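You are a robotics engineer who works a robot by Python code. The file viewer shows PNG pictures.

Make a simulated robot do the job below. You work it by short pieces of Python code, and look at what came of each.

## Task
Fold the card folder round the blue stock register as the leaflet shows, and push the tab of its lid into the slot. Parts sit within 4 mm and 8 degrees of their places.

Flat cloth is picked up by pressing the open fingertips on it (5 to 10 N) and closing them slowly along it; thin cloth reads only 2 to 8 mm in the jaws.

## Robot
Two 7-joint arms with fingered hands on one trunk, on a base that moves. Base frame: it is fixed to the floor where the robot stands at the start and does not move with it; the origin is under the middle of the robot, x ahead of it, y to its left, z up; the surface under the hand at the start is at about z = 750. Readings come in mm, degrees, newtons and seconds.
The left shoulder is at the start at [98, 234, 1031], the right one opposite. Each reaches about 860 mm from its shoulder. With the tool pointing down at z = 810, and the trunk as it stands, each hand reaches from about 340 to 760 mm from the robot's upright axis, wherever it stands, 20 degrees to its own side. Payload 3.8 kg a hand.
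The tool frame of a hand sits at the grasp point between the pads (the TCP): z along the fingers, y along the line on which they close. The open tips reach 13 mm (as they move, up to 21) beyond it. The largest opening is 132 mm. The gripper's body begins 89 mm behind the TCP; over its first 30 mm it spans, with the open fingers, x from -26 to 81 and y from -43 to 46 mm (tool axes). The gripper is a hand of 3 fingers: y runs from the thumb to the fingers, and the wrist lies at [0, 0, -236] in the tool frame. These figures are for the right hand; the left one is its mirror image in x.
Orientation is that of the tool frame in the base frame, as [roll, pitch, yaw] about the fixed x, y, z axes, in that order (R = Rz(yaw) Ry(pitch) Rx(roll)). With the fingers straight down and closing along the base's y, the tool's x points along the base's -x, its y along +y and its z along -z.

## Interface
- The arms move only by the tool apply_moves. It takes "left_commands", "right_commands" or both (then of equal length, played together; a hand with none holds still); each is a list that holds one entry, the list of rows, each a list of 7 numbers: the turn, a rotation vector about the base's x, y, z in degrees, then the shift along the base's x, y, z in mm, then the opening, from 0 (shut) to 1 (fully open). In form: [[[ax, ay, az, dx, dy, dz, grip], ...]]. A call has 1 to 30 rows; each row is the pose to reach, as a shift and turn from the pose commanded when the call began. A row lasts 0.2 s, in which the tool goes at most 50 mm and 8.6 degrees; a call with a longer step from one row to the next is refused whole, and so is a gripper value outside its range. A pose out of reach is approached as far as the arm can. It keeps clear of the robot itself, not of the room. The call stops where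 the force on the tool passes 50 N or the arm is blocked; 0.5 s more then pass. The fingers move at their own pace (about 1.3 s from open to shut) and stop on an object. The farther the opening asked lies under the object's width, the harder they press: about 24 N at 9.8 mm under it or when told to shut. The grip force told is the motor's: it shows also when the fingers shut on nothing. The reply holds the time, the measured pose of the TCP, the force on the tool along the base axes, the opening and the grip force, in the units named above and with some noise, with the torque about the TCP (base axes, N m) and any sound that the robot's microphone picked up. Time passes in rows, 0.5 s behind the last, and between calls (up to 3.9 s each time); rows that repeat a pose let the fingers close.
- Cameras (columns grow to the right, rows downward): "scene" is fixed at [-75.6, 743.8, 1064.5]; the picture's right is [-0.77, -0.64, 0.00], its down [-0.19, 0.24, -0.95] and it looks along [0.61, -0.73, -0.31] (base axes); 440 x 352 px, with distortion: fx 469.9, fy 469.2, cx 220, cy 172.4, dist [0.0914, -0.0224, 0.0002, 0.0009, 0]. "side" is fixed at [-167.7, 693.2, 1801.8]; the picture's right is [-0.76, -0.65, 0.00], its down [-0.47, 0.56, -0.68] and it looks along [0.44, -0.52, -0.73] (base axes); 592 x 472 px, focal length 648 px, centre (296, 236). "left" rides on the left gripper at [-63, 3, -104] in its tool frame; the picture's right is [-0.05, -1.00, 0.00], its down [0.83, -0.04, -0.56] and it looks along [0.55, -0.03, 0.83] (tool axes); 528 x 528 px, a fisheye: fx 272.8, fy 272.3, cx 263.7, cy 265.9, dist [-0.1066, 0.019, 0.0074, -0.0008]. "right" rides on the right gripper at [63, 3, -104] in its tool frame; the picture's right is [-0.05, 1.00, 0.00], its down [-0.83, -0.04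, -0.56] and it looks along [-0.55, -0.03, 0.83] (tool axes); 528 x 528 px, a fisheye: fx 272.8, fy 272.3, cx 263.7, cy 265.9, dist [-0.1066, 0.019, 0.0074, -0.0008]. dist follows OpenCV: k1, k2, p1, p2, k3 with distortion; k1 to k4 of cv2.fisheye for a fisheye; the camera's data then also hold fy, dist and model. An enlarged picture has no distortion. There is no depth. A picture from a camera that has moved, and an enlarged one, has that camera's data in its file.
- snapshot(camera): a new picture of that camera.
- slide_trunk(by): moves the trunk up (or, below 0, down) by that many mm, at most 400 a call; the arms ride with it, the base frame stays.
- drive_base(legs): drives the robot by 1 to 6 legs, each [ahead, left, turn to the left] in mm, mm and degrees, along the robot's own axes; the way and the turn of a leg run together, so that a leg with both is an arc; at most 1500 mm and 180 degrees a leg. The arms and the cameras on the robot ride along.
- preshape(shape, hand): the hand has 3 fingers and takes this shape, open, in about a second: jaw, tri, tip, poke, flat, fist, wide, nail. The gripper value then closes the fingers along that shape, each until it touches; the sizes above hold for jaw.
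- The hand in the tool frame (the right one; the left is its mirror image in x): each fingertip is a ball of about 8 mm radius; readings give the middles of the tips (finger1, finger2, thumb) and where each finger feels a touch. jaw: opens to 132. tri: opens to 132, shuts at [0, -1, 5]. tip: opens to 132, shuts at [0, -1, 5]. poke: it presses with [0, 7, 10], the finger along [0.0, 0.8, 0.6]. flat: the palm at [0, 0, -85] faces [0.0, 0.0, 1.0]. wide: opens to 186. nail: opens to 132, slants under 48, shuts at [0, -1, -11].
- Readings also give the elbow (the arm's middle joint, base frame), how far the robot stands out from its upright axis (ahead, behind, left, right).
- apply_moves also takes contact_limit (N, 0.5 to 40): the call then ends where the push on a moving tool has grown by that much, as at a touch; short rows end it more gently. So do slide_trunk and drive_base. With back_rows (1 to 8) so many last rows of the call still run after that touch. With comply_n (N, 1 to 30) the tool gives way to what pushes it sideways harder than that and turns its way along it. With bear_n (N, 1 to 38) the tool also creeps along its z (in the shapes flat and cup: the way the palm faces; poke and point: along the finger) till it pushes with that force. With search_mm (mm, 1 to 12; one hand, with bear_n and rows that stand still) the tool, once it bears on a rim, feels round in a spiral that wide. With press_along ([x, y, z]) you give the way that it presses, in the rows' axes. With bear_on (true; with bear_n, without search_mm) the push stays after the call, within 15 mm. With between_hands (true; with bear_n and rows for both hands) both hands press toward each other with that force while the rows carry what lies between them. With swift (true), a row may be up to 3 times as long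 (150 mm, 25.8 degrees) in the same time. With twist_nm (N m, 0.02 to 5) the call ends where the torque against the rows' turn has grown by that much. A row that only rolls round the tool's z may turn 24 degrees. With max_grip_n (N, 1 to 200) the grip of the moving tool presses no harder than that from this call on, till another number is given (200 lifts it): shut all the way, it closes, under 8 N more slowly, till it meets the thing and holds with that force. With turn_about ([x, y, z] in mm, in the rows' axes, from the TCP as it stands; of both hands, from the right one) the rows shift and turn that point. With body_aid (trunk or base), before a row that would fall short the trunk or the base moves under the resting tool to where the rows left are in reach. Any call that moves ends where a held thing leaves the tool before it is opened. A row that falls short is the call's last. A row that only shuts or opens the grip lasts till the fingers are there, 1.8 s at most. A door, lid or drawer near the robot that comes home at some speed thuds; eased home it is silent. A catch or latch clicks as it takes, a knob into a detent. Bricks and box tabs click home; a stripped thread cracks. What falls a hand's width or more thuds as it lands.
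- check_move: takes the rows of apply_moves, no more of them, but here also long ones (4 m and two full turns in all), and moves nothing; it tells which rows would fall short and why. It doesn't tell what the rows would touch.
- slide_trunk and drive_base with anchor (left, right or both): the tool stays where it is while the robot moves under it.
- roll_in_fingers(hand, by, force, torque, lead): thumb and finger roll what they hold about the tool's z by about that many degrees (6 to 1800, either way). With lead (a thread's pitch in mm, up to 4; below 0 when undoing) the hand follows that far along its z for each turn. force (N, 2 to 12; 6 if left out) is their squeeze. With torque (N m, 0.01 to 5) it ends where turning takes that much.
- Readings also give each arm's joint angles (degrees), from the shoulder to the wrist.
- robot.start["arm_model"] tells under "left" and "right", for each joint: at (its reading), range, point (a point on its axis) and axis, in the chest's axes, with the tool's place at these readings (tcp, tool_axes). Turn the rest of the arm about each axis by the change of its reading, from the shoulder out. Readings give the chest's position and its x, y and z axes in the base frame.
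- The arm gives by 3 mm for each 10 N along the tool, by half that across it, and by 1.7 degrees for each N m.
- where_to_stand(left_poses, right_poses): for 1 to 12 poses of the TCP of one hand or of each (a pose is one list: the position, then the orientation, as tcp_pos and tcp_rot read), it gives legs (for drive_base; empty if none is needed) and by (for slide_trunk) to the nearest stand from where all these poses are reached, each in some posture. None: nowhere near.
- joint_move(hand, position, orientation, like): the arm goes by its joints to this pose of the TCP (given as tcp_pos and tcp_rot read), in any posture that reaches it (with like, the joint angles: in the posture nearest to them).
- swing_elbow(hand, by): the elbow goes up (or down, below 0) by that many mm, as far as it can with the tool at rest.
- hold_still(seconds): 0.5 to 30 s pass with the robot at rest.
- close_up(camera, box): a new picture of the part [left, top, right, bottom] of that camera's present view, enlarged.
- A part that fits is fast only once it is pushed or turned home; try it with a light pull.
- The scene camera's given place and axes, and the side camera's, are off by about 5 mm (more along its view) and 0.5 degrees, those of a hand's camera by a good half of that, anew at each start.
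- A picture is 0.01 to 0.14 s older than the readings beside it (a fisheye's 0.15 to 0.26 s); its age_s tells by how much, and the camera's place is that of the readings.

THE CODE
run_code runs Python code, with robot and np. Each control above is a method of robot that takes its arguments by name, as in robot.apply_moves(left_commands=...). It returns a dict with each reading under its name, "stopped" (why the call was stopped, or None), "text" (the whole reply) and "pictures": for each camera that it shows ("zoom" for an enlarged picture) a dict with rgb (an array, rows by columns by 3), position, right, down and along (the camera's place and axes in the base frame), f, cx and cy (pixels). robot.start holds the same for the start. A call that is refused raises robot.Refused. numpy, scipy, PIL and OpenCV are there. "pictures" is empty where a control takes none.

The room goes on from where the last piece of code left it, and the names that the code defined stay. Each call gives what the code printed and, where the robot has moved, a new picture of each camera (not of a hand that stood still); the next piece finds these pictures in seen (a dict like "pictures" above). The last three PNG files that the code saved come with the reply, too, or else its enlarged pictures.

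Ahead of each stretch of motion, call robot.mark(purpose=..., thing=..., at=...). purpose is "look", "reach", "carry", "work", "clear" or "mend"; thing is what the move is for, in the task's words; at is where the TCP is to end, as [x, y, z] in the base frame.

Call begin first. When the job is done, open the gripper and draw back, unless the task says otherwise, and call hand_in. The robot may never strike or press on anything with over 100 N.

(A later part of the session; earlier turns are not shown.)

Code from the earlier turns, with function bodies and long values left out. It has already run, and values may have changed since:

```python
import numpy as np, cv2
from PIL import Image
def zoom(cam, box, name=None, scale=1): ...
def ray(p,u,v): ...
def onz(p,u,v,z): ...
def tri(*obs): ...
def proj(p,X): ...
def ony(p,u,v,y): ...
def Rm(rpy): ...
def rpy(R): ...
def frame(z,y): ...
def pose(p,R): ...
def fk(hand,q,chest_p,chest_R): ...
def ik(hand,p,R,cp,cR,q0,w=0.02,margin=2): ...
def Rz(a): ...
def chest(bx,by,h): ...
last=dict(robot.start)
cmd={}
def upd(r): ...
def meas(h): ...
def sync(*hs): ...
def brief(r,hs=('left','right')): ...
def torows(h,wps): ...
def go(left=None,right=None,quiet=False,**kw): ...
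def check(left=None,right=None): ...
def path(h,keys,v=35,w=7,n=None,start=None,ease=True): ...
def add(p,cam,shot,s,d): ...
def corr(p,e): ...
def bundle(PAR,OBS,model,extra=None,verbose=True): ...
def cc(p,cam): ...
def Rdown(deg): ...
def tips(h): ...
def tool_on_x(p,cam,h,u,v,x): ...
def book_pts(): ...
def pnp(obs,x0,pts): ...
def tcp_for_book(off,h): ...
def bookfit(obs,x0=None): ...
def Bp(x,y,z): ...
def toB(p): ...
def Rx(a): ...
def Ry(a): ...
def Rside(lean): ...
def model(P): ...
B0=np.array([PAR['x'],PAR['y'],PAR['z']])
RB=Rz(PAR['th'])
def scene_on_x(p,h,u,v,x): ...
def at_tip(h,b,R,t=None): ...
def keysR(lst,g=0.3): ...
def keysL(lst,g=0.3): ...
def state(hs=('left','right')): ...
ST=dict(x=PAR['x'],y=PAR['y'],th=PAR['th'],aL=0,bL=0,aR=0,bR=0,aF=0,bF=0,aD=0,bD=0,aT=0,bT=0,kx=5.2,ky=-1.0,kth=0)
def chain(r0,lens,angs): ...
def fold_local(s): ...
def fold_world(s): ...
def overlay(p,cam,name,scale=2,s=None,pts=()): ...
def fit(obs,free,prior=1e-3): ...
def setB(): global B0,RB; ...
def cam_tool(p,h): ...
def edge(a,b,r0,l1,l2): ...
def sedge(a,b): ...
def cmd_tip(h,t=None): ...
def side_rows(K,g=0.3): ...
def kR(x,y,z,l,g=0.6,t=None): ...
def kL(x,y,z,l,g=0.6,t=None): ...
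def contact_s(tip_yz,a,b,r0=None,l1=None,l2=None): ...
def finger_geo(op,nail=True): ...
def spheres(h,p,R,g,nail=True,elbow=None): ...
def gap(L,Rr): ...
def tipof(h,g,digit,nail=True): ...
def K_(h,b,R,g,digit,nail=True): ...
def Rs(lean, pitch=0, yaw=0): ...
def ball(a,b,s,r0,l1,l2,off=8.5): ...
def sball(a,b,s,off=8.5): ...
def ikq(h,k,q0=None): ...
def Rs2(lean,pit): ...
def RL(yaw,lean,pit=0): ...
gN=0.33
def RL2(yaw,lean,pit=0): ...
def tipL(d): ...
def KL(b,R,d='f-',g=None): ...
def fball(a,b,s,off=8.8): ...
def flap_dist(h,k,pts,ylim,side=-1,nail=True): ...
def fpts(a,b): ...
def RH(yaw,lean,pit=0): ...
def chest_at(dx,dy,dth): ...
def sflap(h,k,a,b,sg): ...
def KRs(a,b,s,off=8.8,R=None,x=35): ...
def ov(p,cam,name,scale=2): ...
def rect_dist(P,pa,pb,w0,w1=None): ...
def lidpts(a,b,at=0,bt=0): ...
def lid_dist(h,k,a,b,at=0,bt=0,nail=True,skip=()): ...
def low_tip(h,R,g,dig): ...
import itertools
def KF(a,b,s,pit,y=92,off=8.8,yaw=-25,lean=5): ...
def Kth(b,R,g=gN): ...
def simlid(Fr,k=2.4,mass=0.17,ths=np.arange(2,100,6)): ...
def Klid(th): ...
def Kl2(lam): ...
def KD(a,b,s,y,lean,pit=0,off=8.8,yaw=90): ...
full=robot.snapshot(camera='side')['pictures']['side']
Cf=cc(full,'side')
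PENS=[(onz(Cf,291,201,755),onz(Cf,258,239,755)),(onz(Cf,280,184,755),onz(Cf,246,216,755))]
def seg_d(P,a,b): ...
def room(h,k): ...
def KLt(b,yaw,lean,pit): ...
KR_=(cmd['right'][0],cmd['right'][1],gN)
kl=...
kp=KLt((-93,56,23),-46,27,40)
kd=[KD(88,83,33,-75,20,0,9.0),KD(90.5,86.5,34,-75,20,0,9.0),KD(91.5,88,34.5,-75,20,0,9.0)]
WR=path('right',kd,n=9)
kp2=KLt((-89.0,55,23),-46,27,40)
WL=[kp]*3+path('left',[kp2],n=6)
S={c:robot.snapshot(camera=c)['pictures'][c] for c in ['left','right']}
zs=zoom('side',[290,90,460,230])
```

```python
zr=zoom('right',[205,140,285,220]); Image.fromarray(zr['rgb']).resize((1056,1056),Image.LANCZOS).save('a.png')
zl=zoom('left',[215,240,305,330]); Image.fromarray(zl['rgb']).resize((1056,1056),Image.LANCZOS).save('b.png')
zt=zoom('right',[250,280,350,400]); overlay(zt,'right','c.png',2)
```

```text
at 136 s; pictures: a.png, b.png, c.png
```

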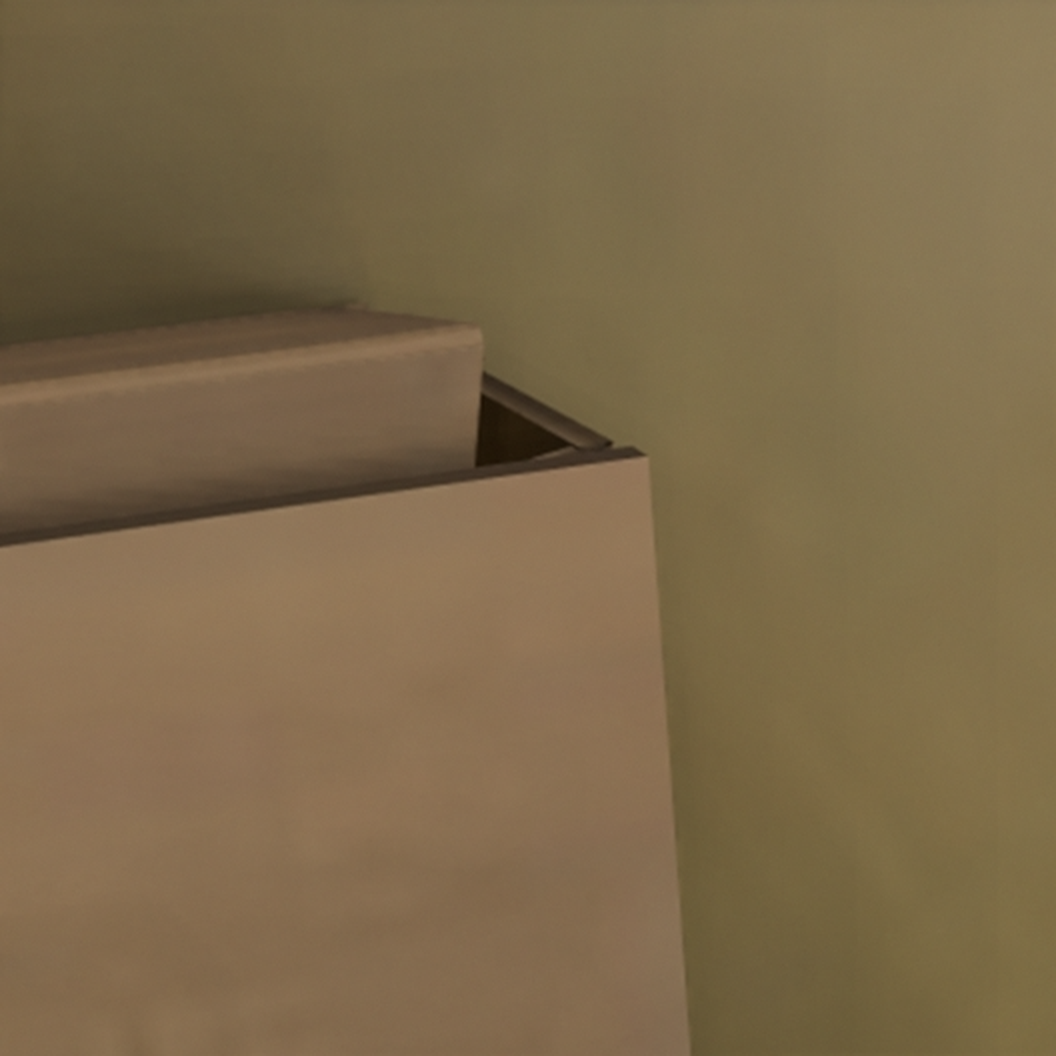

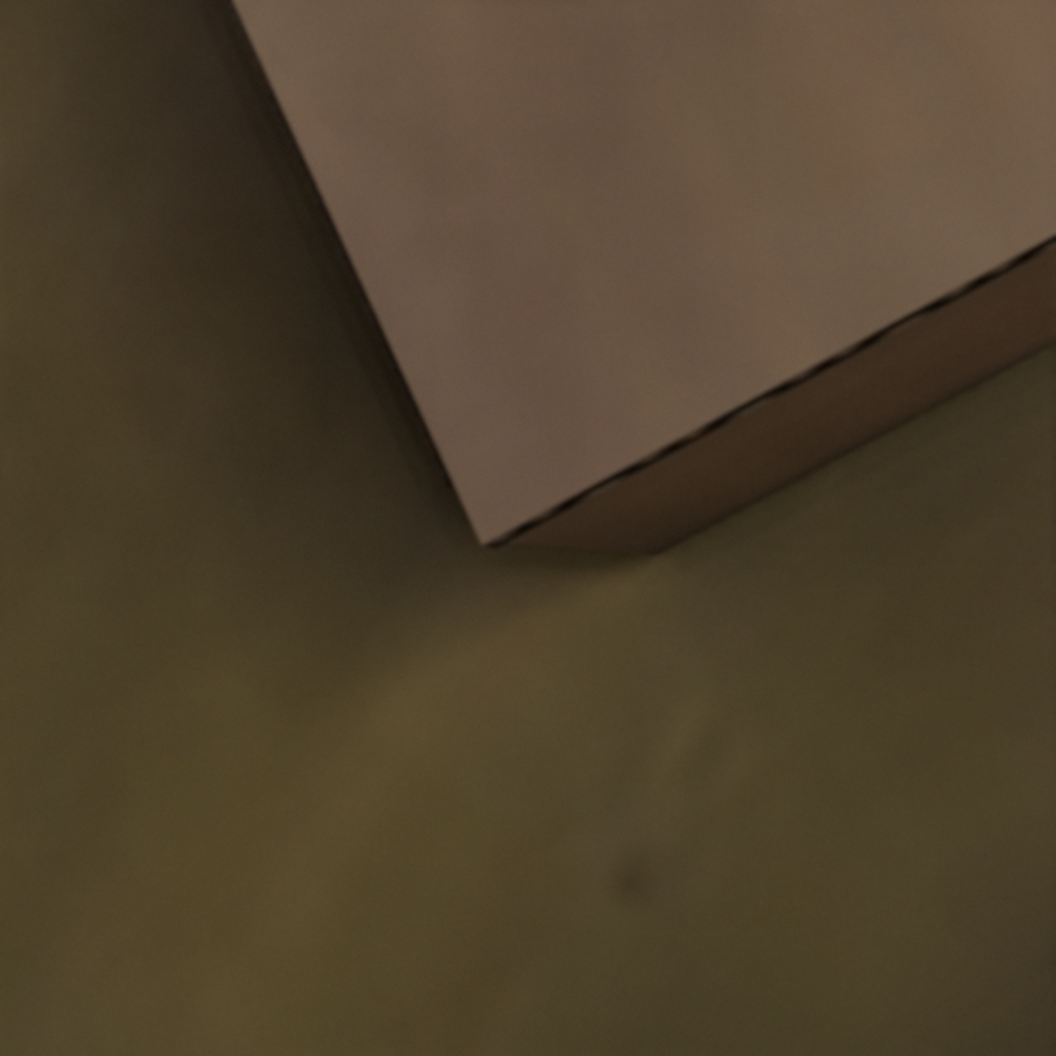

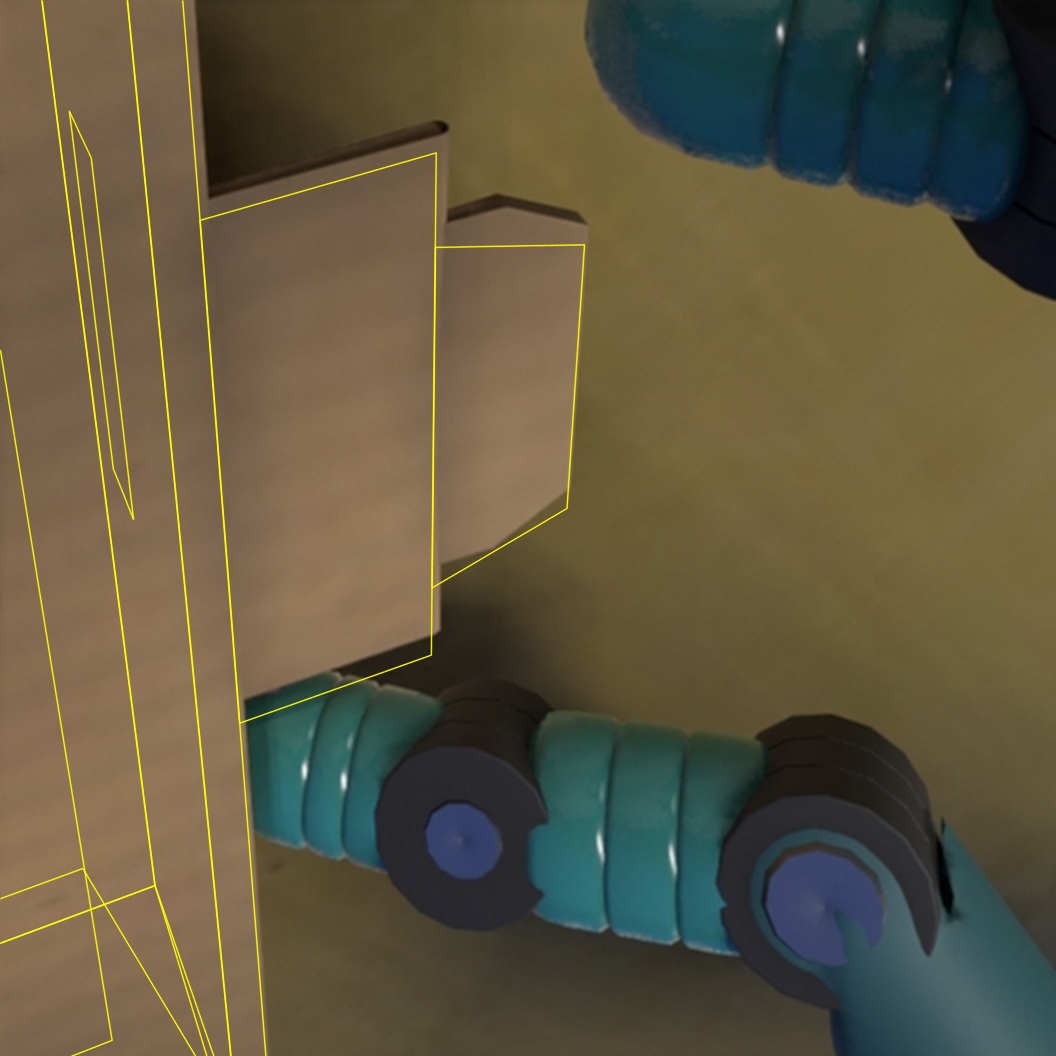

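```python
import math
def simtab(P,mu=1.0,k1=0.7,k2=0.48,l1=20.0,l2=14.0,rb=8.0,kc=1.5,a0=0,b0=0,step=0.15,log=False):
    """P: ball centres (u outward, w down) from the tab crease. Angles in rad, positive = folding down/in."""
    K1=k1*57.3;K2=k2*57.3; Y=math.radians(25); a=ra=math.radians(a0); b=rb0=math.radians(b0); ya=Y+abs(ra)/3; yb=Y+abs(rb0)/3; ft=0.; out=[]
    pts=[]
    for p,q in zip(P[:-1],P[1:]):
        n=max(1,int(math.dist(p,q)/step)); pts+=[(p[0]+(q[0]-p[0])*i/n,p[1]+(q[1]-p[1])*i/n) for i in range(1,n+1)]
    bu,bw=P[0]; bmax=0
    for (tu,tw) in pts:
        du=(tu-bu)/25; dw=(tw-bw)/25; pa,pb=a,b
        for it in range(25):
            bu+=du; bw+=dw
            cu,cw=l1*math.cos(a),l1*math.sin(a); eu,ew=math.cos(a+b),math.sin(a+b)
            t=min(max((bu-cu)*eu+(bw-cw)*ew,0),l2-0.8); qu,qw=cu+t*eu,cw+t*ew; d=math.hypot(qu-bu,qw-bw); on=2
            t1=min(max(bu*math.cos(a)+bw*math.sin(a),0),l1); ru,rw=t1*math.cos(a),t1*math.sin(a); d1=math.hypot(ru-bu,rw-bw)
            if d1<d-1e-6: qu,qw,d,on=ru,rw,d1,1
            Ma=-K1*(a-ra); Mb=-K2*(b-rb0); pen=rb+0.8-d
            if pen>0:
                nu,nw=(qu-bu)/d,(qw-bw)/d; N=kc*pen; su,sw=-nw,nu
                xu,xw=qu-0.8*nu,qw-0.8*nw
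                da,db=a-pa,(b-pb if on==2 else 0)
                vu=-xw*da-(xw-cw)*db-du; vw=xu*da+(xu-cu)*db-dw
                ft-=kc*(vu*su+vw*sw); ft=max(-mu*N,min(mu*N,ft))
                Fu,Fw=N*nu+ft*su,N*nw+ft*sw
                Ma+=xu*Fw-xw*Fu
                if on==2: Mb+=(xu-cu)*Fw-(xw-cw)*Fu
            else: ft=0.; Fu=Fw=0
            pa,pb=a,b; a+=Ma/(kc*1156*1.5); b+=Mb/(kc*196*3)
            if a-ra>ya: x=(a-ra-ya)*0.75; ra+=x; ya+=x/3
            if a-ra<-ya: x=(ra-a-ya)*0.75; ra-=x; ya+=x/3
            if b-rb0>yb: x=(b-rb0-yb)*0.75; rb0+=x; yb+=x/3
            if b-rb0<-yb: x=(rb0-b-yb)*0.75; rb0-=x; yb+=x/3
        bmax=max(bmax,b); out.append((bu,bw,math.degrees(a),math.degrees(b),t if on==2 else -1,math.hypot(Fu,Fw)))
    return (np.array(out) if log else None),round(math.degrees(bmax)),round(math.degrees(rb0)),round(math.degrees(ra))
Pa=[(42,-6),(40,-3),(38.5,8),(35,16),(28,17),(22,14),(17,11)]
o,*r_=simtab(Pa,log=True); print(r_); print(o[::20].round(1))
```

```text
[24, 0, 23]
[[41.9 -5.9  0.   0.  13.2  0. ]
 [40.2 -3.4  1.3  0.7 13.2  0.9]
 [39.7 -0.5  5.2  3.9 13.2  1.5]
 [39.3  2.5  9.1  7.3 13.2  1.3]
 [38.8  5.5 13.3  9.4 13.2  0.7]
 [38.3  8.4 17.7 10.6 13.2  0.4]
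 [37.1 11.2 21.9 12.9 13.2  0.5]
 [35.9 13.9 25.8 14.8 13.2  0.5]
 [34.3 16.1 29.1 17.1 13.2  0.8]
 [31.3 16.5 32.4 21.8 13.1  1.2]
 [28.3 17.  38.4 18.9 10.6  1.3]
 [25.5 15.8 43.2 14.5  7.6  1.4]
 [22.8 14.4 47.8  9.2  4.8  1.5]
 [20.2 12.9 51.9  3.4  2.1  1.6]
 [17.5 11.3 55.3 -0.1 -1.   1.8]]
at 136 s; pictures: none, as the robot has not moved
```

```python
import time
rng=np.random.default_rng(1)
SAMP=[(du,dw,mu,k1,k2,kc) for (du,dw),(mu,(k1,k2),kc) in zip([(0,0),(1.2,1.2),(-1.2,1.2),(1.2,-1.2),(-1.2,-1.2),(1.4,0),(-1.4,0),(0,1.6),(0,-1.6),(0.8,-0.8)],itertools.cycle([(1.0,(0.7,0.48),1.5),(0.8,(1.1,0.76),1.3),(1.2,(0.9,0.9),1.8)]))]
def score(P,step=0.3,samp=SAMP):
    rs=[simtab([(u+du,w+dw) for u,w in P],mu,k1,k2,kc=kc,step=step)[1:] for du,dw,mu,k1,k2,kc in samp]
    return np.mean([-abs(min(r[1],95)-90) for r in rs]),rs
cands=[[(44,1),(40.8,2),(40.3,5),(38.5,12),(35,15),(29,14),(23,12),(18.5,9.5)],
[(44,-1),(40.8,0.5),(40,5),(38,12),(34,15),(28,14),(23,12),(18.5,9.5)],
[(44,-2),(40.3,0),(39.5,5),(37,10),(33,12),(28,12),(23,11),(18.5,9.5)],
[(44,-3),(40.5,-1),(38.5,4),(36,8),(32,10),(28,11),(23,11),(18.5,9.5)],
[(44,-4),(41,-2),(37,3),(33,7),(30,9),(27,10),(23,11),(18.5,9.5)]]
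t0=time.time()
for P in cands: print(score(P))
print(time.time()-t0)
```

```text
(np.float64(-30.6), [(139, 85, 0), (0, 0, 0), (137, 84, 0), (0, 0, 0), (140, 87, 0), (0, 0, 0), (145, 90, 0), (131, 79, 0), (138, 85, 0), (137, 84, 0)])
(np.float64(-39.5), [(139, 86, 0), (0, 0, 0), (137, 84, 0), (136, 83, 0), (22, 0, 17), (0, 0, 0), (147, 91, 0), (130, 79, 0), (25, 0, 16), (137, 84, 0)])
(np.float64(-24.2), [(140, 86, 0), (126, 76, 0), (137, 84, 0), (137, 84, 0), (16, 0, 17), (129, 78, 0), (147, 92, 0), (129, 78, 0), (18, 0, 16), (138, 84, 0)])
(np.float64(-31.8), [(140, 86, 0), (125, 75, 0), (137, 84, 0), (137, 84, 0), (14, 0, 17), (128, 78, 0), (148, 92, 0), (28, 2, 19), (12, 0, 16), (138, 85, 0)])
(np.float64(-72.3), [(141, 87, 0), (19, 0, 17), (13, 0, 22), (137, 84, 0), (12, 0, 17), (24, 0, 16), (14, 0, 21), (18, 0, 20), (9, 0, 16), (33, 6, 16)])
0.7604997158050537
at 136 s; pictures: none, as the robot has not moved
```

```python
def mk(n,sd): return [(rng.normal(0,sd),rng.normal(0,sd),rng.uniform(0.75,1.3),*[(0.7,0.48),(1.1,0.76),(0.9,0.9)][i%3],rng.uniform(1.1,1.9)) for i in range(n)]
SA=mk(20,1.0)
x=np.array([(43,-4),(40.3,0),(39.5,5),(37.5,11),(33,14),(28,13),(23,11),(18.5,9.5)],float); best=score(x.tolist(),0.35,SA)[0]; t0=time.time(); print(best)
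while time.time()-t0<100:
    y=x.copy(); m=rng.random((7,1))<0.45; y[:7]+=m*rng.normal(0,1,(7,2))*[0.7,1.5]
    y[:,1]=np.minimum(y[:,1],20); 
    if math.hypot(y[0,0]-34,y[0,1])<10: continue
    s=score(y.tolist(),0.35,SA)[0]
    if s>best+0.05: x,best=y,s
print(best,x.round(1).tolist())
s,rs=score(x.tolist(),0.3,mk(40,1.0)); print(s,[r[1] for r in rs])
o,*r_=simtab(x.tolist(),log=True); print(r_); print(o[::14].round(1))
```

```text
-69.25
-6.6 [[44.1, 0.3], [40.4, 2.0], [39.0, 7.1], [34.9, 14.5], [32.0, 16.4], [29.1, 18.4], [25.1, 7.0], [18.5, 9.5]]
-13.35 [91, 78, 82, 0, 83, 80, 83, 81, 81, 87, 79, 1, 83, 82, 81, 84, 79, 87, 88, 80, 84, 91, 84, 79, 81, 86, 80, 86, 81, 80, 85, 83, 83, 91, 82, 79, 83, 80, 0, 84]
[139, 85, 0]
[[ 44.    0.4   0.    0.   13.2   0. ]
 [ 42.    1.3   0.    0.   13.2   0. ]
 [ 40.3   2.5   1.    2.3  13.2   2.3]
 [ 39.7   4.5   2.5   7.9  13.2   2.9]
 [ 39.1   6.5   3.6  14.9  13.2   3.1]
 [ 38.2   8.4   4.2  23.1  13.2   3.3]
 [ 37.2  10.3   2.9  36.   13.2   2.7]
 [ 36.2  12.1   4.3  42.7  13.2   2.3]
 [ 35.1  14.    6.9  46.2  13.2   2.1]
 [ 33.6  15.3   7.9  53.6  13.2   2. ]
 [ 31.8  16.5   8.8  61.5  13.2   1.8]
 [ 30.   17.8  10.8  67.3  13.2   1.7]
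 [ 28.8  17.4   9.1  74.8  13.2   1.8]
 [ 28.1  15.4   3.   84.8  13.2   1.9]
 [ 27.4  13.4  -3.   93.6  13.2   1.9]
 [ 26.7  11.4  -8.8 101.4  13.2   2. ]
 [ 26.    9.4 -14.7 108.3  13.2   2.1]
 [ 25.3   7.4 -20.8 114.4  13.2   2.2]
 [ 23.6   7.6 -19.9 121.5  13.1   2.2]
 [ 21.6   8.3 -16.6 128.2  12.2   2.2]
 [ 19.6   9.1 -12.4 135.   11.2   2.3]]
at 136 s; pictures: none, as the robot has not moved
```

```python
KR_=(cmd['right'][0],cmd['right'][1],gN)
G=finger_geo(0.6*132); dl=np.array([0,-(G[1][0]-G[0][0]),G[1][1]-G[0][1]]); dl/=np.linalg.norm(dl)
res=[]
for yaw in (-50,-60,-70,-80,-90):
  for lean in (30,35,40,45):
    for pit in (0,10,20,30,40):
        R=RH(yaw,lean,pit); v=RB.T@R@dl; eps=np.degrees(np.arctan2(v[2],-v[0]))
        if not 24<eps<37: continue
        ks=[KLt(b,yaw,lean,pit) for b in ((-133,0,31),(-115,0,16),(-93,0,17))]
        rm=[room('left',k) for k in ks]; q=ikq('left',ks[0])
        res.append((yaw,lean,pit,round(eps),round(np.degrees(np.arcsin(v[1]))),min(m['box_oth'] for m in rm),min(m['table'] for m in rm),min(gap(k,KR_) for k in ks),q[0].tolist(),float(q[1])))
for t in res: print(t)
```

```text
(-50, 30, 30, 36, -13, 10.8, 7.9, (34.7, 'cam', 'f_prox'), [89.0, 46.0, -61.0, 142.0, -141.0, 87.0, -68.0], 0.0)
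(-50, 30, 40, 31, -9, 4.3, 8.0, (45.8, 'th_prox', 'f_mid'), [45.0, 1.0, -19.0, 142.0, -162.0, 106.0, -127.0], 1.4)
(-50, 35, 30, 33, -16, 16.9, 7.9, (29.4, 'cam', 'f_prox'), [61.0, 18.0, -36.0, 142.0, -162.0, 110.0, -103.0], 3.9)
(-50, 35, 40, 28, -13, 9.8, 8.0, (44.0, 'th_prox', 'f_mid'), [48.0, 9.0, -24.0, 142.0, -162.0, 102.0, -118.0], 10.9)
(-50, 40, 10, 36, -28, 16.7, 7.9, (-16.6, 'cam', 'f_prox'), [105.0, 31.0, -73.0, 137.0, -140.0, 111.0, -62.0], 0.0)
(-50, 40, 20, 33, -24, 18.1, 7.9, (4.4, 'cam', 'f_prox'), [84.0, 29.0, -58.0, 142.0, -156.0, 113.0, -77.0], 0.4)
(-50, 40, 30, 29, -20, 19.3, 8.0, (24.0, 'cam', 'f_prox'), [69.0, 25.0, -46.0, 142.0, -162.0, 109.0, -90.0], 11.2)
(-50, 40, 40, 25, -17, 15.9, 8.0, (41.9, 'cam', 'f_prox'), [53.0, 19.0, -32.0, 142.0, -162.0, 98.0, -105.0], 20.3)
(-50, 45, 0, 34, -35, 16.1, 7.9, (-25.0, 'cam', 'f_prox'), [119.0, 25.0, -84.0, 133.0, -132.0, 113.0, -54.0], 0.0)
(-50, 45, 10, 31, -31, 17.3, 8.0, (-19.0, 'cam', 'f_prox'), [109.0, 29.0, -79.0, 139.0, -143.0, 113.0, -56.0], 0.0)
(-50, 45, 20, 29, -27, 18.4, 8.0, (-0.1, 'cam', 'f_prox'), [94.0, 31.0, -70.0, 142.0, -156.0, 113.0, -65.0], 5.2)
(-50, 45, 30, 25, -24, 19.5, 8.0, (18.5, 'cam', 'f_prox'), [83.0, 31.0, -61.0, 142.0, -162.0, 109.0, -71.0], 16.9)
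(-60, 30, 30, 36, -5, 10.8, 7.9, (36.7, 'cam', 'f_prox'), [92.0, 51.0, -62.0, 140.0, -134.0, 74.0, -77.0], 0.0)
(-60, 30, 40, 31, 0, 4.3, 8.0, (51.6, 'th_mid', 'f_dist'), [83.0, 57.0, -59.0, 140.0, -138.0, 61.0, -78.0], 0.0)
(-60, 35, 20, 35, -13, 18.8, 7.9, (11.5, 'cam', 'f_prox'), [98.0, 44.0, -67.0, 141.0, -138.0, 89.0, -73.0], 0.0)
(-60, 35, 30, 32, -8, 16.9, 7.9, (32.9, 'cam', 'f_prox'), [69.0, 34.0, -41.0, 142.0, -147.0, 95.0, -96.0], 0.2)
(-60, 35, 40, 27, -4, 9.8, 8.0, (50.6, 'th_mid', 'f_dist'), [49.0, 18.0, -24.0, 142.0, -150.0, 95.0, -118.0], 0.4)
(-60, 40, 0, 36, -25, 17.4, 7.9, (-20.4, 'cam', 'f_prox'), [110.0, 29.0, -76.0, 134.0, -136.0, 109.0, -72.0], 0.0)
(-60, 40, 10, 34, -20, 18.4, 7.9, (-12.8, 'cam', 'f_prox'), [104.0, 36.0, -73.0, 139.0, -141.0, 102.0, -71.0], 0.0)
(-60, 40, 20, 31, -16, 19.5, 7.9, (8.3, 'cam', 'f_prox'), [67.0, 20.0, -43.0, 142.0, -162.0, 112.0, -107.0], 0.3)
(-60, 40, 30, 28, -11, 20.4, 8.0, (28.8, 'cam', 'f_prox'), [55.0, 14.0, -31.0, 142.0, -162.0, 106.0, -119.0], 6.8)
(-60, 40, 40, 24, -7, 14.9, 8.0, (48.0, 'cam', 'f_prox'), [40.0, -3.0, -16.0, 142.0, -162.0, 101.0, -140.0], 8.5)
(-60, 45, 0, 30, -26, 18.2, 7.9, (-20.0, 'cam', 'f_prox'), [109.0, 27.0, -78.0, 137.0, -142.0, 113.0, -71.0], 0.0)
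(-60, 45, 10, 29, -22, 19.1, 8.0, (-13.3, 'cam', 'f_prox'), [103.0, 34.0, -75.0, 142.0, -148.0, 107.0, -70.0], 0.0)
(-60, 45, 20, 27, -18, 20.0, 8.0, (5.1, 'cam', 'f_prox'), [75.0, 26.0, -52.0, 142.0, -162.0, 110.0, -96.0], 7.9)
(-70, 30, 30, 35, 3, 10.8, 7.9, (38.6, 'cam', 'f_prox'), [92.0, 54.0, -62.0, 136.0, -127.0, 65.0, -90.0], 0.0)
(-70, 30, 40, 31, 9, 4.3, 8.0, (55.0, 'th_mid', 'f_dist'), [86.0, 59.0, -60.0, 136.0, -126.0, 52.0, -92.0], 0.0)
(-70, 35, 10, 37, -10, 18.6, 7.9, (-7.8, 'cam', 'f_prox'), [105.0, 41.0, -70.0, 137.0, -133.0, 90.0, -84.0], 0.0)
(-70, 35, 20, 35, -5, 19.4, 7.9, (14.5, 'cam', 'f_prox'), [98.0, 48.0, -66.0, 139.0, -134.0, 79.0, -84.0], 0.0)
(-70, 35, 30, 31, 1, 16.9, 7.9, (36.4, 'cam', 'f_prox'), [91.0, 54.0, -63.0, 140.0, -136.0, 67.0, -85.0], 0.0)
(-70, 35, 40, 28, 5, 9.8, 8.0, (54.4, 'th_mid', 'f_dist'), [84.0, 59.0, -61.0, 139.0, -136.0, 54.0, -86.0], 0.0)
(-70, 40, 0, 34, -17, 18.8, 7.9, (-18.4, 'cam', 'f_prox'), [109.0, 33.0, -76.0, 137.0, -137.0, 101.0, -81.0], 0.0)
(-70, 40, 10, 32, -12, 19.6, 7.9, (-7.8, 'cam', 'f_prox'), [103.0, 40.0, -72.0, 140.0, -140.0, 93.0, -81.0], 0.0)
(-70, 40, 20, 30, -7, 20.3, 7.9, (12.7, 'cam', 'f_prox'), [80.0, 38.0, -52.0, 142.0, -145.0, 93.0, -97.0], 0.1)
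(-70, 40, 30, 27, -2, 20.9, 8.0, (33.7, 'cam', 'f_prox'), [60.0, 28.0, -34.0, 142.0, -147.0, 93.0, -114.0], 0.3)
(-70, 45, 0, 28, -18, 19.8, 7.9, (-15.1, 'cam', 'f_prox'), [108.0, 32.0, -78.0, 140.0, -144.0, 105.0, -80.0], 0.0)
(-70, 45, 10, 27, -13, 20.4, 8.0, (-7.8, 'cam', 'f_prox'), [74.0, 23.0, -50.0, 142.0, -162.0, 111.0, -112.0], 1.1)
(-70, 45, 20, 26, -9, 21.0, 8.0, (10.9, 'cam', 'f_prox'), [61.0, 17.0, -37.0, 142.0, -162.0, 106.0, -123.0], 6.4)
(-80, 30, 30, 36, 12, 10.8, 7.9, (40.5, 'cam', 'f_prox'), [93.0, 55.0, -62.0, 132.0, -117.0, 59.0, -106.0], 0.0)
(-80, 30, 40, 32, 17, 4.3, 8.0, (57.6, 'th_dist', 'f_dist'), [86.0, 59.0, -59.0, 130.0, -111.0, 48.0, -112.0], 0.0)
(-80, 35, 10, 36, -2, 19.0, 7.9, (-3.6, 'cam', 'f_prox'), [104.0, 45.0, -70.0, 137.0, -130.0, 81.0, -95.0], 0.0)
(-80, 35, 20, 34, 4, 19.4, 7.9, (17.9, 'cam', 'f_prox'), [98.0, 51.0, -66.0, 137.0, -129.0, 70.0, -97.0], 0.0)
(-80, 35, 30, 32, 9, 16.9, 7.9, (39.9, 'cam', 'f_prox'), [92.0, 56.0, -63.0, 136.0, -126.0, 58.0, -99.0], 0.0)
(-80, 35, 40, 28, 14, 9.8, 8.0, (57.5, 'th_mid', 'f_dist'), [86.0, 61.0, -62.0, 134.0, -122.0, 45.0, -103.0], 0.0)
(-80, 40, 0, 32, -8, 19.7, 7.9, (-15.0, 'cam', 'f_prox'), [108.0, 38.0, -75.0, 139.0, -138.0, 93.0, -91.0], 0.0)
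(-80, 40, 10, 31, -3, 20.1, 7.9, (-2.3, 'cam', 'f_prox'), [102.0, 45.0, -71.0, 140.0, -138.0, 83.0, -92.0], 0.0)
(-80, 40, 20, 30, 2, 20.5, 7.9, (17.8, 'cam', 'f_prox'), [96.0, 51.0, -67.0, 141.0, -137.0, 71.0, -93.0], 0.0)
(-80, 40, 30, 27, 7, 20.8, 8.0, (38.7, 'cam', 'f_prox'), [90.0, 57.0, -64.0, 140.0, -136.0, 58.0, -94.0], 0.0)
(-80, 40, 40, 24, 11, 14.9, 8.0, (57.1, 'th_mid', 'f_dist'), [84.0, 62.0, -62.0, 138.0, -133.0, 45.0, -95.0], 0.0)
(-80, 45, 0, 27, -9, 20.7, 7.9, (-12.1, 'cam', 'f_prox'), [107.0, 38.0, -77.0, 142.0, -145.0, 95.0, -89.0], 0.0)
(-80, 45, 10, 27, -4, 21.0, 8.0, (-1.6, 'cam', 'f_prox'), [62.0, 16.0, -38.0, 142.0, -162.0, 109.0, -135.0], 0.5)
(-80, 45, 20, 25, 0, 21.3, 8.0, (17.1, 'cam', 'f_prox'), [54.0, 12.0, -28.0, 142.0, -157.0, 104.0, -142.0], 0.5)
(-90, 30, 40, 35, 25, 4.3, 8.0, (57.1, 'cam', 'box'), [82.0, 54.0, -51.0, 124.0, -98.0, 54.0, -132.0], 0.0)
(-90, 35, 0, 37, 0, 18.9, 7.9, (-13.7, 'cam', 'f_prox'), [109.0, 41.0, -73.0, 136.0, -129.0, 84.0, -104.0], 0.0)
(-90, 35, 10, 37, 6, 18.9, 7.9, (1.4, 'cam', 'f_prox'), [103.0, 47.0, -69.0, 135.0, -126.0, 73.0, -107.0], 0.0)
(-90, 35, 20, 35, 12, 18.9, 7.9, (21.9, 'cam', 'f_prox'), [98.0, 53.0, -65.0, 134.0, -121.0, 63.0, -111.0], 0.0)
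(-90, 35, 30, 33, 17, 16.9, 7.9, (43.3, 'cam', 'f_prox'), [91.0, 57.0, -62.0, 131.0, -114.0, 53.0, -117.0], 0.0)
(-90, 35, 40, 30, 23, 9.8, 8.0, (57.6, 'th_dist', 'f_dist'), [83.0, 58.0, -56.0, 128.0, -105.0, 46.0, -126.0], 0.0)
(-90, 40, 0, 32, 0, 20.0, 7.9, (-10.4, 'cam', 'f_prox'), [107.0, 42.0, -75.0, 140.0, -137.0, 84.0, -101.0], 0.0)
(-90, 40, 10, 32, 5, 20.0, 7.9, (3.7, 'cam', 'f_prox'), [102.0, 49.0, -70.0, 139.0, -134.0, 73.0, -103.0], 0.0)
(-90, 40, 20, 30, 10, 20.0, 7.9, (23.1, 'cam', 'f_prox'), [96.0, 55.0, -67.0, 138.0, -130.0, 61.0, -106.0], 0.0)
(-90, 40, 30, 28, 15, 20.0, 8.0, (43.6, 'cam', 'f_prox'), [91.0, 59.0, -64.0, 135.0, -124.0, 49.0, -109.0], 0.0)
(-90, 40, 40, 26, 20, 14.9, 8.0, (57.6, 'th_dist', 'f_dist'), [86.0, 62.0, -63.0, 132.0, -115.0, 38.0, -116.0], 0.0)
(-90, 45, 0, 27, 0, 21.0, 7.9, (-8.4, 'cam', 'f_prox'), [78.0, 29.0, -52.0, 142.0, -152.0, 101.0, -126.0], 0.3)
(-90, 45, 10, 27, 5, 21.0, 8.0, (5.3, 'cam', 'f_prox'), [82.0, 41.0, -54.0, 142.0, -142.0, 85.0, -116.0], 0.2)
(-90, 45, 20, 26, 9, 21.0, 8.0, (23.8, 'cam', 'f_prox'), [94.0, 56.0, -68.0, 141.0, -139.0, 61.0, -101.0], 0.0)
at 136 s; pictures: none, as the robot has not moved
```

```python
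OT=(-78,33,31)
kp3=KLt((-86.3,55,23),-46,27,40)
WL=path('left',[kp3],n=2)+[kp3]*2+path('left',[KLt((-115,56,25),-55,29,37),KLt((-138,32,29),-68,31,34),KLt((-139,6,31),-76,33,31.5),KLt((-133.5,0,31.3),*OT)],v=16,w=6,start=kp3)
pr,Rr=cmd['right']; kr=(pr+[0,0,-2.6],Rr,gN)
WR=[(pr,Rr,gN)]*2+path('right',[kr],n=2)
for k in WL: print(toB(k[0]+k[1]@tipof('left',0.6,'th')).round(0),lid_dist('left',k,90,90),room('left',k),gap(k,kr)[0])
c=check(left=WL,right=WR)
if 'every row' in c['text']:
    robot.mark(purpose='reach',thing='tab of the lid',at=WL[-1][0].tolist())
    r=go(left=WL+[WL[-1]]*2,right=WR); state(); print(np.array(last['left_contact_force'])@RB,np.array(last['right_contact_force'])@RB)
    S={c:robot.snapshot(camera=c)['pictures'][c] for c in ['left','right']}
    overlay(S['left'],'left','a.png',2)
    zt=zoom('right',[250,280,370,400]); overlay(zt,'right','c.png',2)
    zr=zoom('right',[205,140,285,220],'b.png',2)
```

```text
[-88.  55.  23.] (0.7, 'th_dist') {'pen': 70.0, 'table': 15.0, 'box': -3.2, 'box_oth': 14.4} 93.3
[-86.  55.  23.] (-0.2, 'th_dist') {'pen': 69.6, 'table': 15.0, 'box': -4.6, 'box_oth': 13.0} 93.2
[-86.  55.  23.] (-0.2, 'th_dist') {'pen': 69.6, 'table': 15.0, 'box': -4.6, 'box_oth': 13.0} 93.2
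[-86.  55.  23.] (-0.2, 'th_dist') {'pen': 69.6, 'table': 15.0, 'box': -4.6, 'box_oth': 13.0} 93.2
[-94.  56.  23.] (3.7, 'th_dist') {'pen': 72.0, 'table': 15.4, 'box': 3.1, 'box_oth': 20.7} 96.2
[-111.   57.   25.] (17.5, 'th_dist') {'pen': 80.9, 'table': 16.6, 'box': 20.2, 'box_oth': 25.0} 101.4
[-125.   50.   26.] (18.4, 'th_dist') {'pen': 94.4, 'table': 18.2, 'box': 20.6, 'box_oth': 20.6} 98.5
[-134.   39.   28.] (17.6, 'th_dist') {'pen': 111.0, 'table': 20.0, 'box': 20.6, 'box_oth': 20.6} 90.5
[-140.   27.   30.] (13.9, 'th_dist') {'pen': 126.4, 'table': 21.4, 'box': 23.9, 'box_oth': 23.9} 82.4
[-141.   14.   31.] (13.0, 'th_dist') {'pen': 142.5, 'table': 22.6, 'box': 27.0, 'box_oth': 27.0} 71.6
[-137.    3.   31.] (8.9, 'th_dist') {'pen': 154.3, 'table': 23.1, 'box': 28.9, 'box_oth': 28.9} 60.8
[-134.    0.   31.] (5.3, 'th_dist') {'pen': 157.1, 'table': 23.2, 'box': 29.2, 'box_oth': 29.2} 56.6
every row is in reach
left fingertips at the last pose, as now bent (base frame): [[431.0, -252.0, 832.0], [438.0, -233.0, 820.0], [349.0, -242.0, 783.0]]
right fingertips at the last pose, as now bent (base frame): [[327.0, -330.0, 811.0], [339.0, -309.0, 811.0], [382.0, -349.0, 790.0]]
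t 138.6 stopped: None
  left [390.4, -240.0, 808.5] [146.9, 31.0, 71.9] F [0.0, 0.1, 0.3] open 80.2 gf 0.1 tips [[-12.4, 47.4, 6.3], [12.8, 48.0, 6.2], [-0.6, -49.1, 3.5]] q [92.0, 56.0, -62.6, 135.5, -124.5, 58.6, -98.1]
  right [354.5, -331.7, 792.7] [160.8, 0.1, -120.5] F [1.7, -0.8, 8.0] open 42.2 gf 0.0 tips [[12.1, 30.0, -10.7], [-12.2, 30.1, -11.3], [0.1, -30.9, -10.6]] q [98.1, 74.3, -64.0, 129.4, 105.5, -78.7, -60.6]
  | right_touch: [-, -, [-0.3, -54.1, -8.8]]
  | left joints allow a turn about the tool's z of: [130.0, -320.0]
  | right joints allow a turn about the tool's z of: [240.0, -110.0]
left tips(B) [array([-56.9,  32. ,  81.6]), array([-61.1,  53.4,  68.9]), array([-134. ,   -1. ,   32.3])] F [0.0, 0.1, 0.3] T [0.01, 0.0, 0.01]
right tips(B) [array([-108.5,  -86.5,   61.6]), array([-108.3,  -62.2,   62.3]), array([-51. , -74.6,  41.5])] F [1.7, -0.8, 8.0] T [-0.22, -0.43, -0.03]
[-0.1  0.1  0.3] [1.9 0.2 8. ]
at 139 s; pictures: scene, left, side, a.png, c.png, b.png
```

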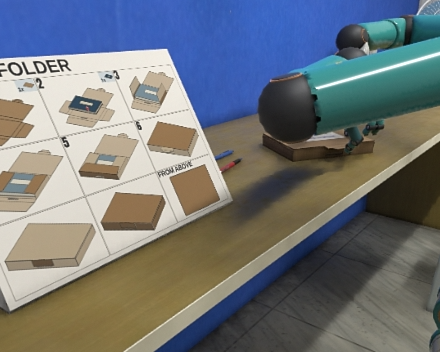

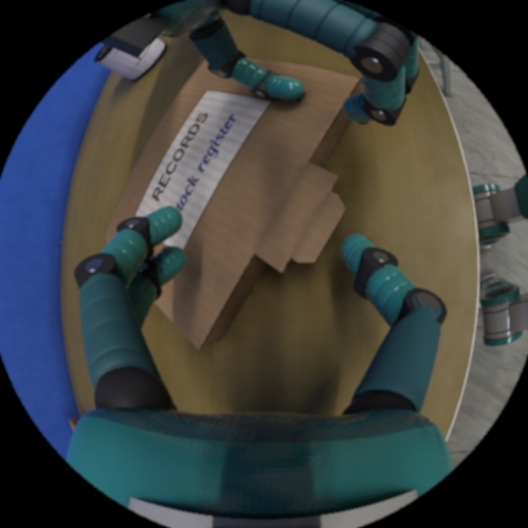

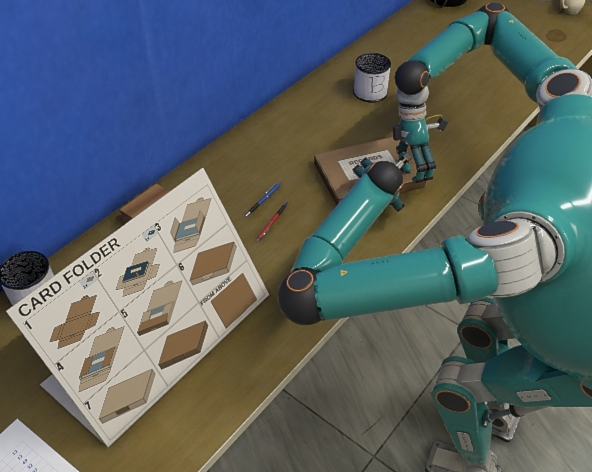

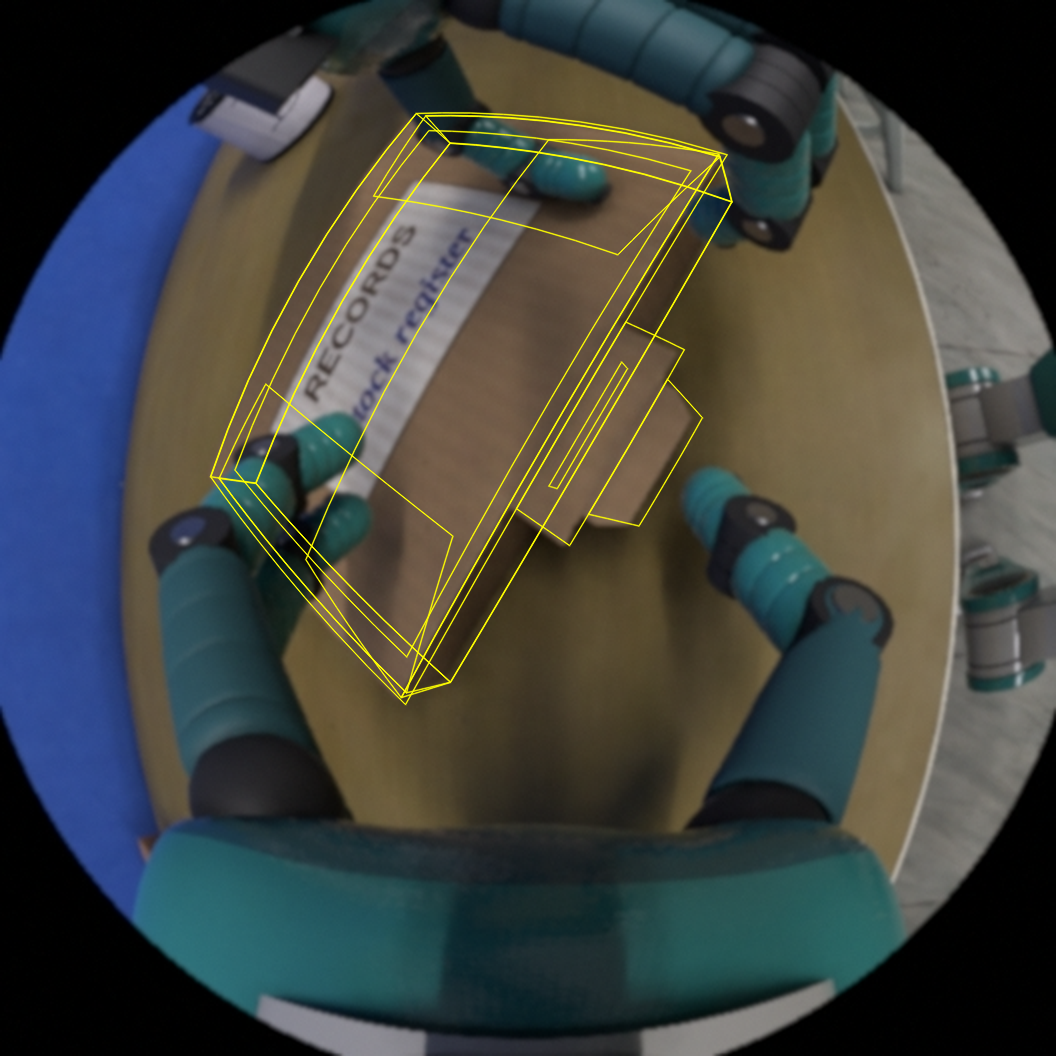

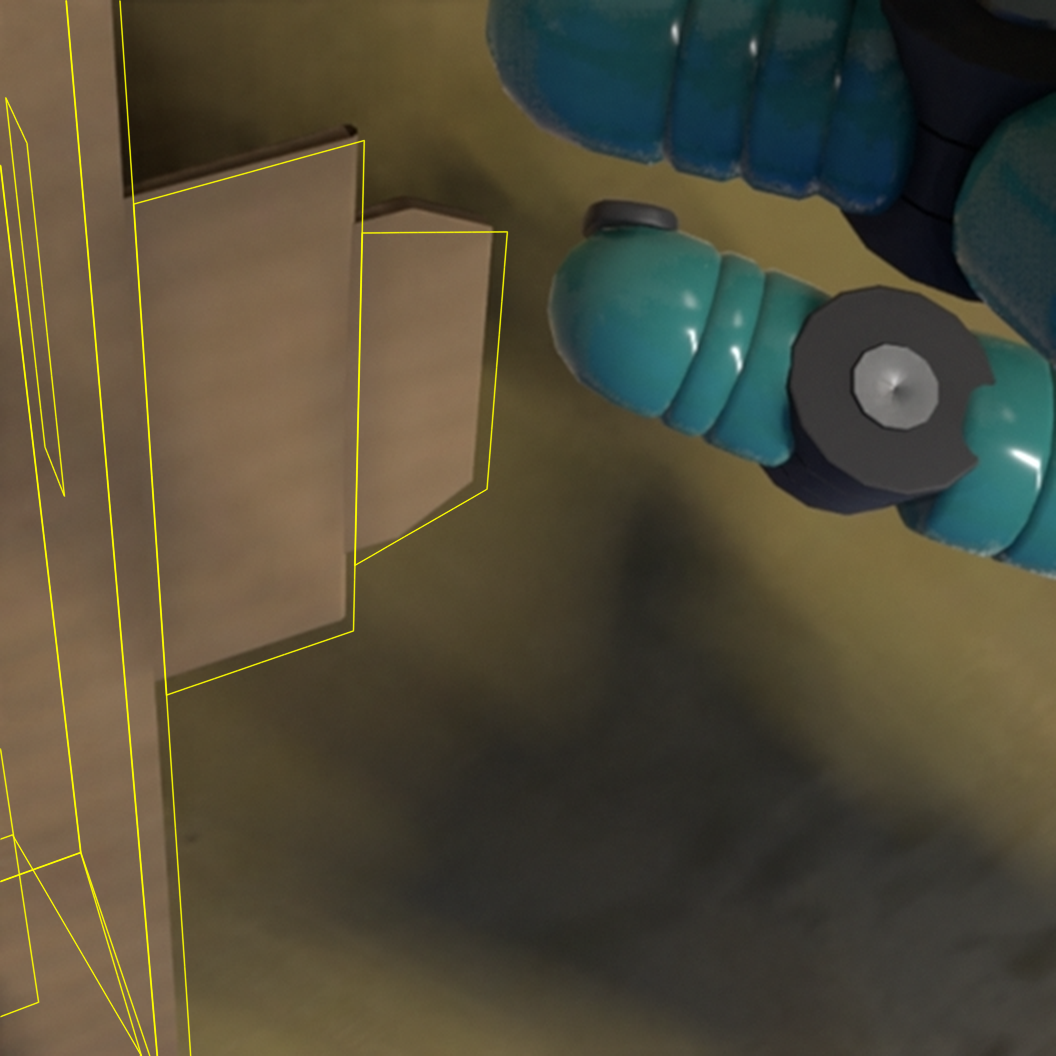

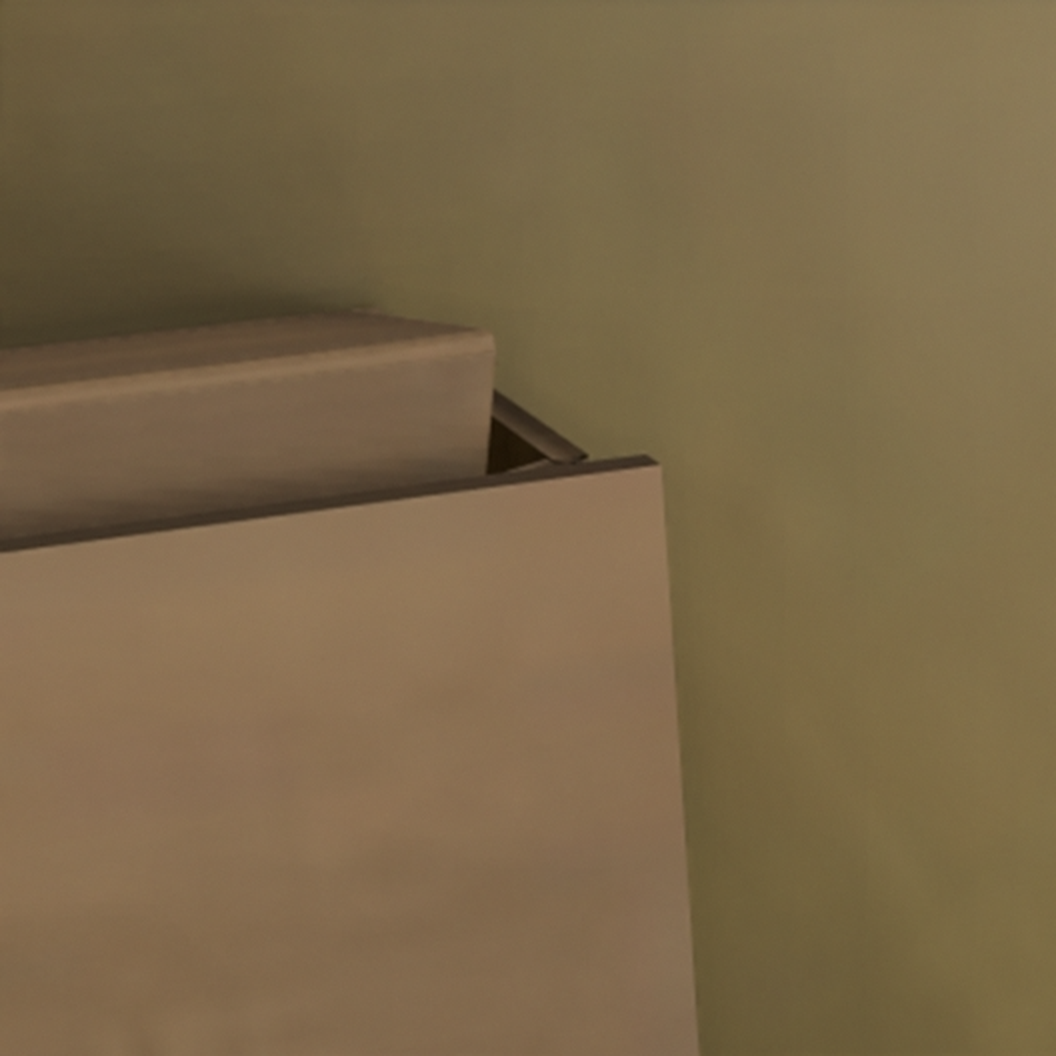

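```python
zc=zoom('scene',[305,113,378,171]); 
def ov2(p,cam,name,balls=()):
    overlay(p,cam,name,2); im=np.array(Image.open(name)); C=cc(p,cam)
    for b in balls:
        q=proj(C,b)*2; rad=8/np.dot(b-C['position'],C['along'])*C['f']*2
        cv2.circle(im,tuple(int(round(v*8)) for v in q),int(rad*8),(255,80,80),1,cv2.LINE_AA,3)
    Image.fromarray(im).save(name)
bl=cmd['left'][0]+cmd['left'][1]@tipof('left',0.6,'th')
ov2(zc,'scene','a.png',[bl]); Image.fromarray(zc['rgb']).resize((1320,1053),Image.LANCZOS).save('c.png')
zl=zoom('left',[240,150,400,310]); ov2(zl,'left','b.png',[bl]); print(toB(bl),zc['rgb'].shape)
```

```text
[-133.5    0.    31.3] (351, 440, 3)
at 139 s; pictures: a.png, c.png, b.png
```

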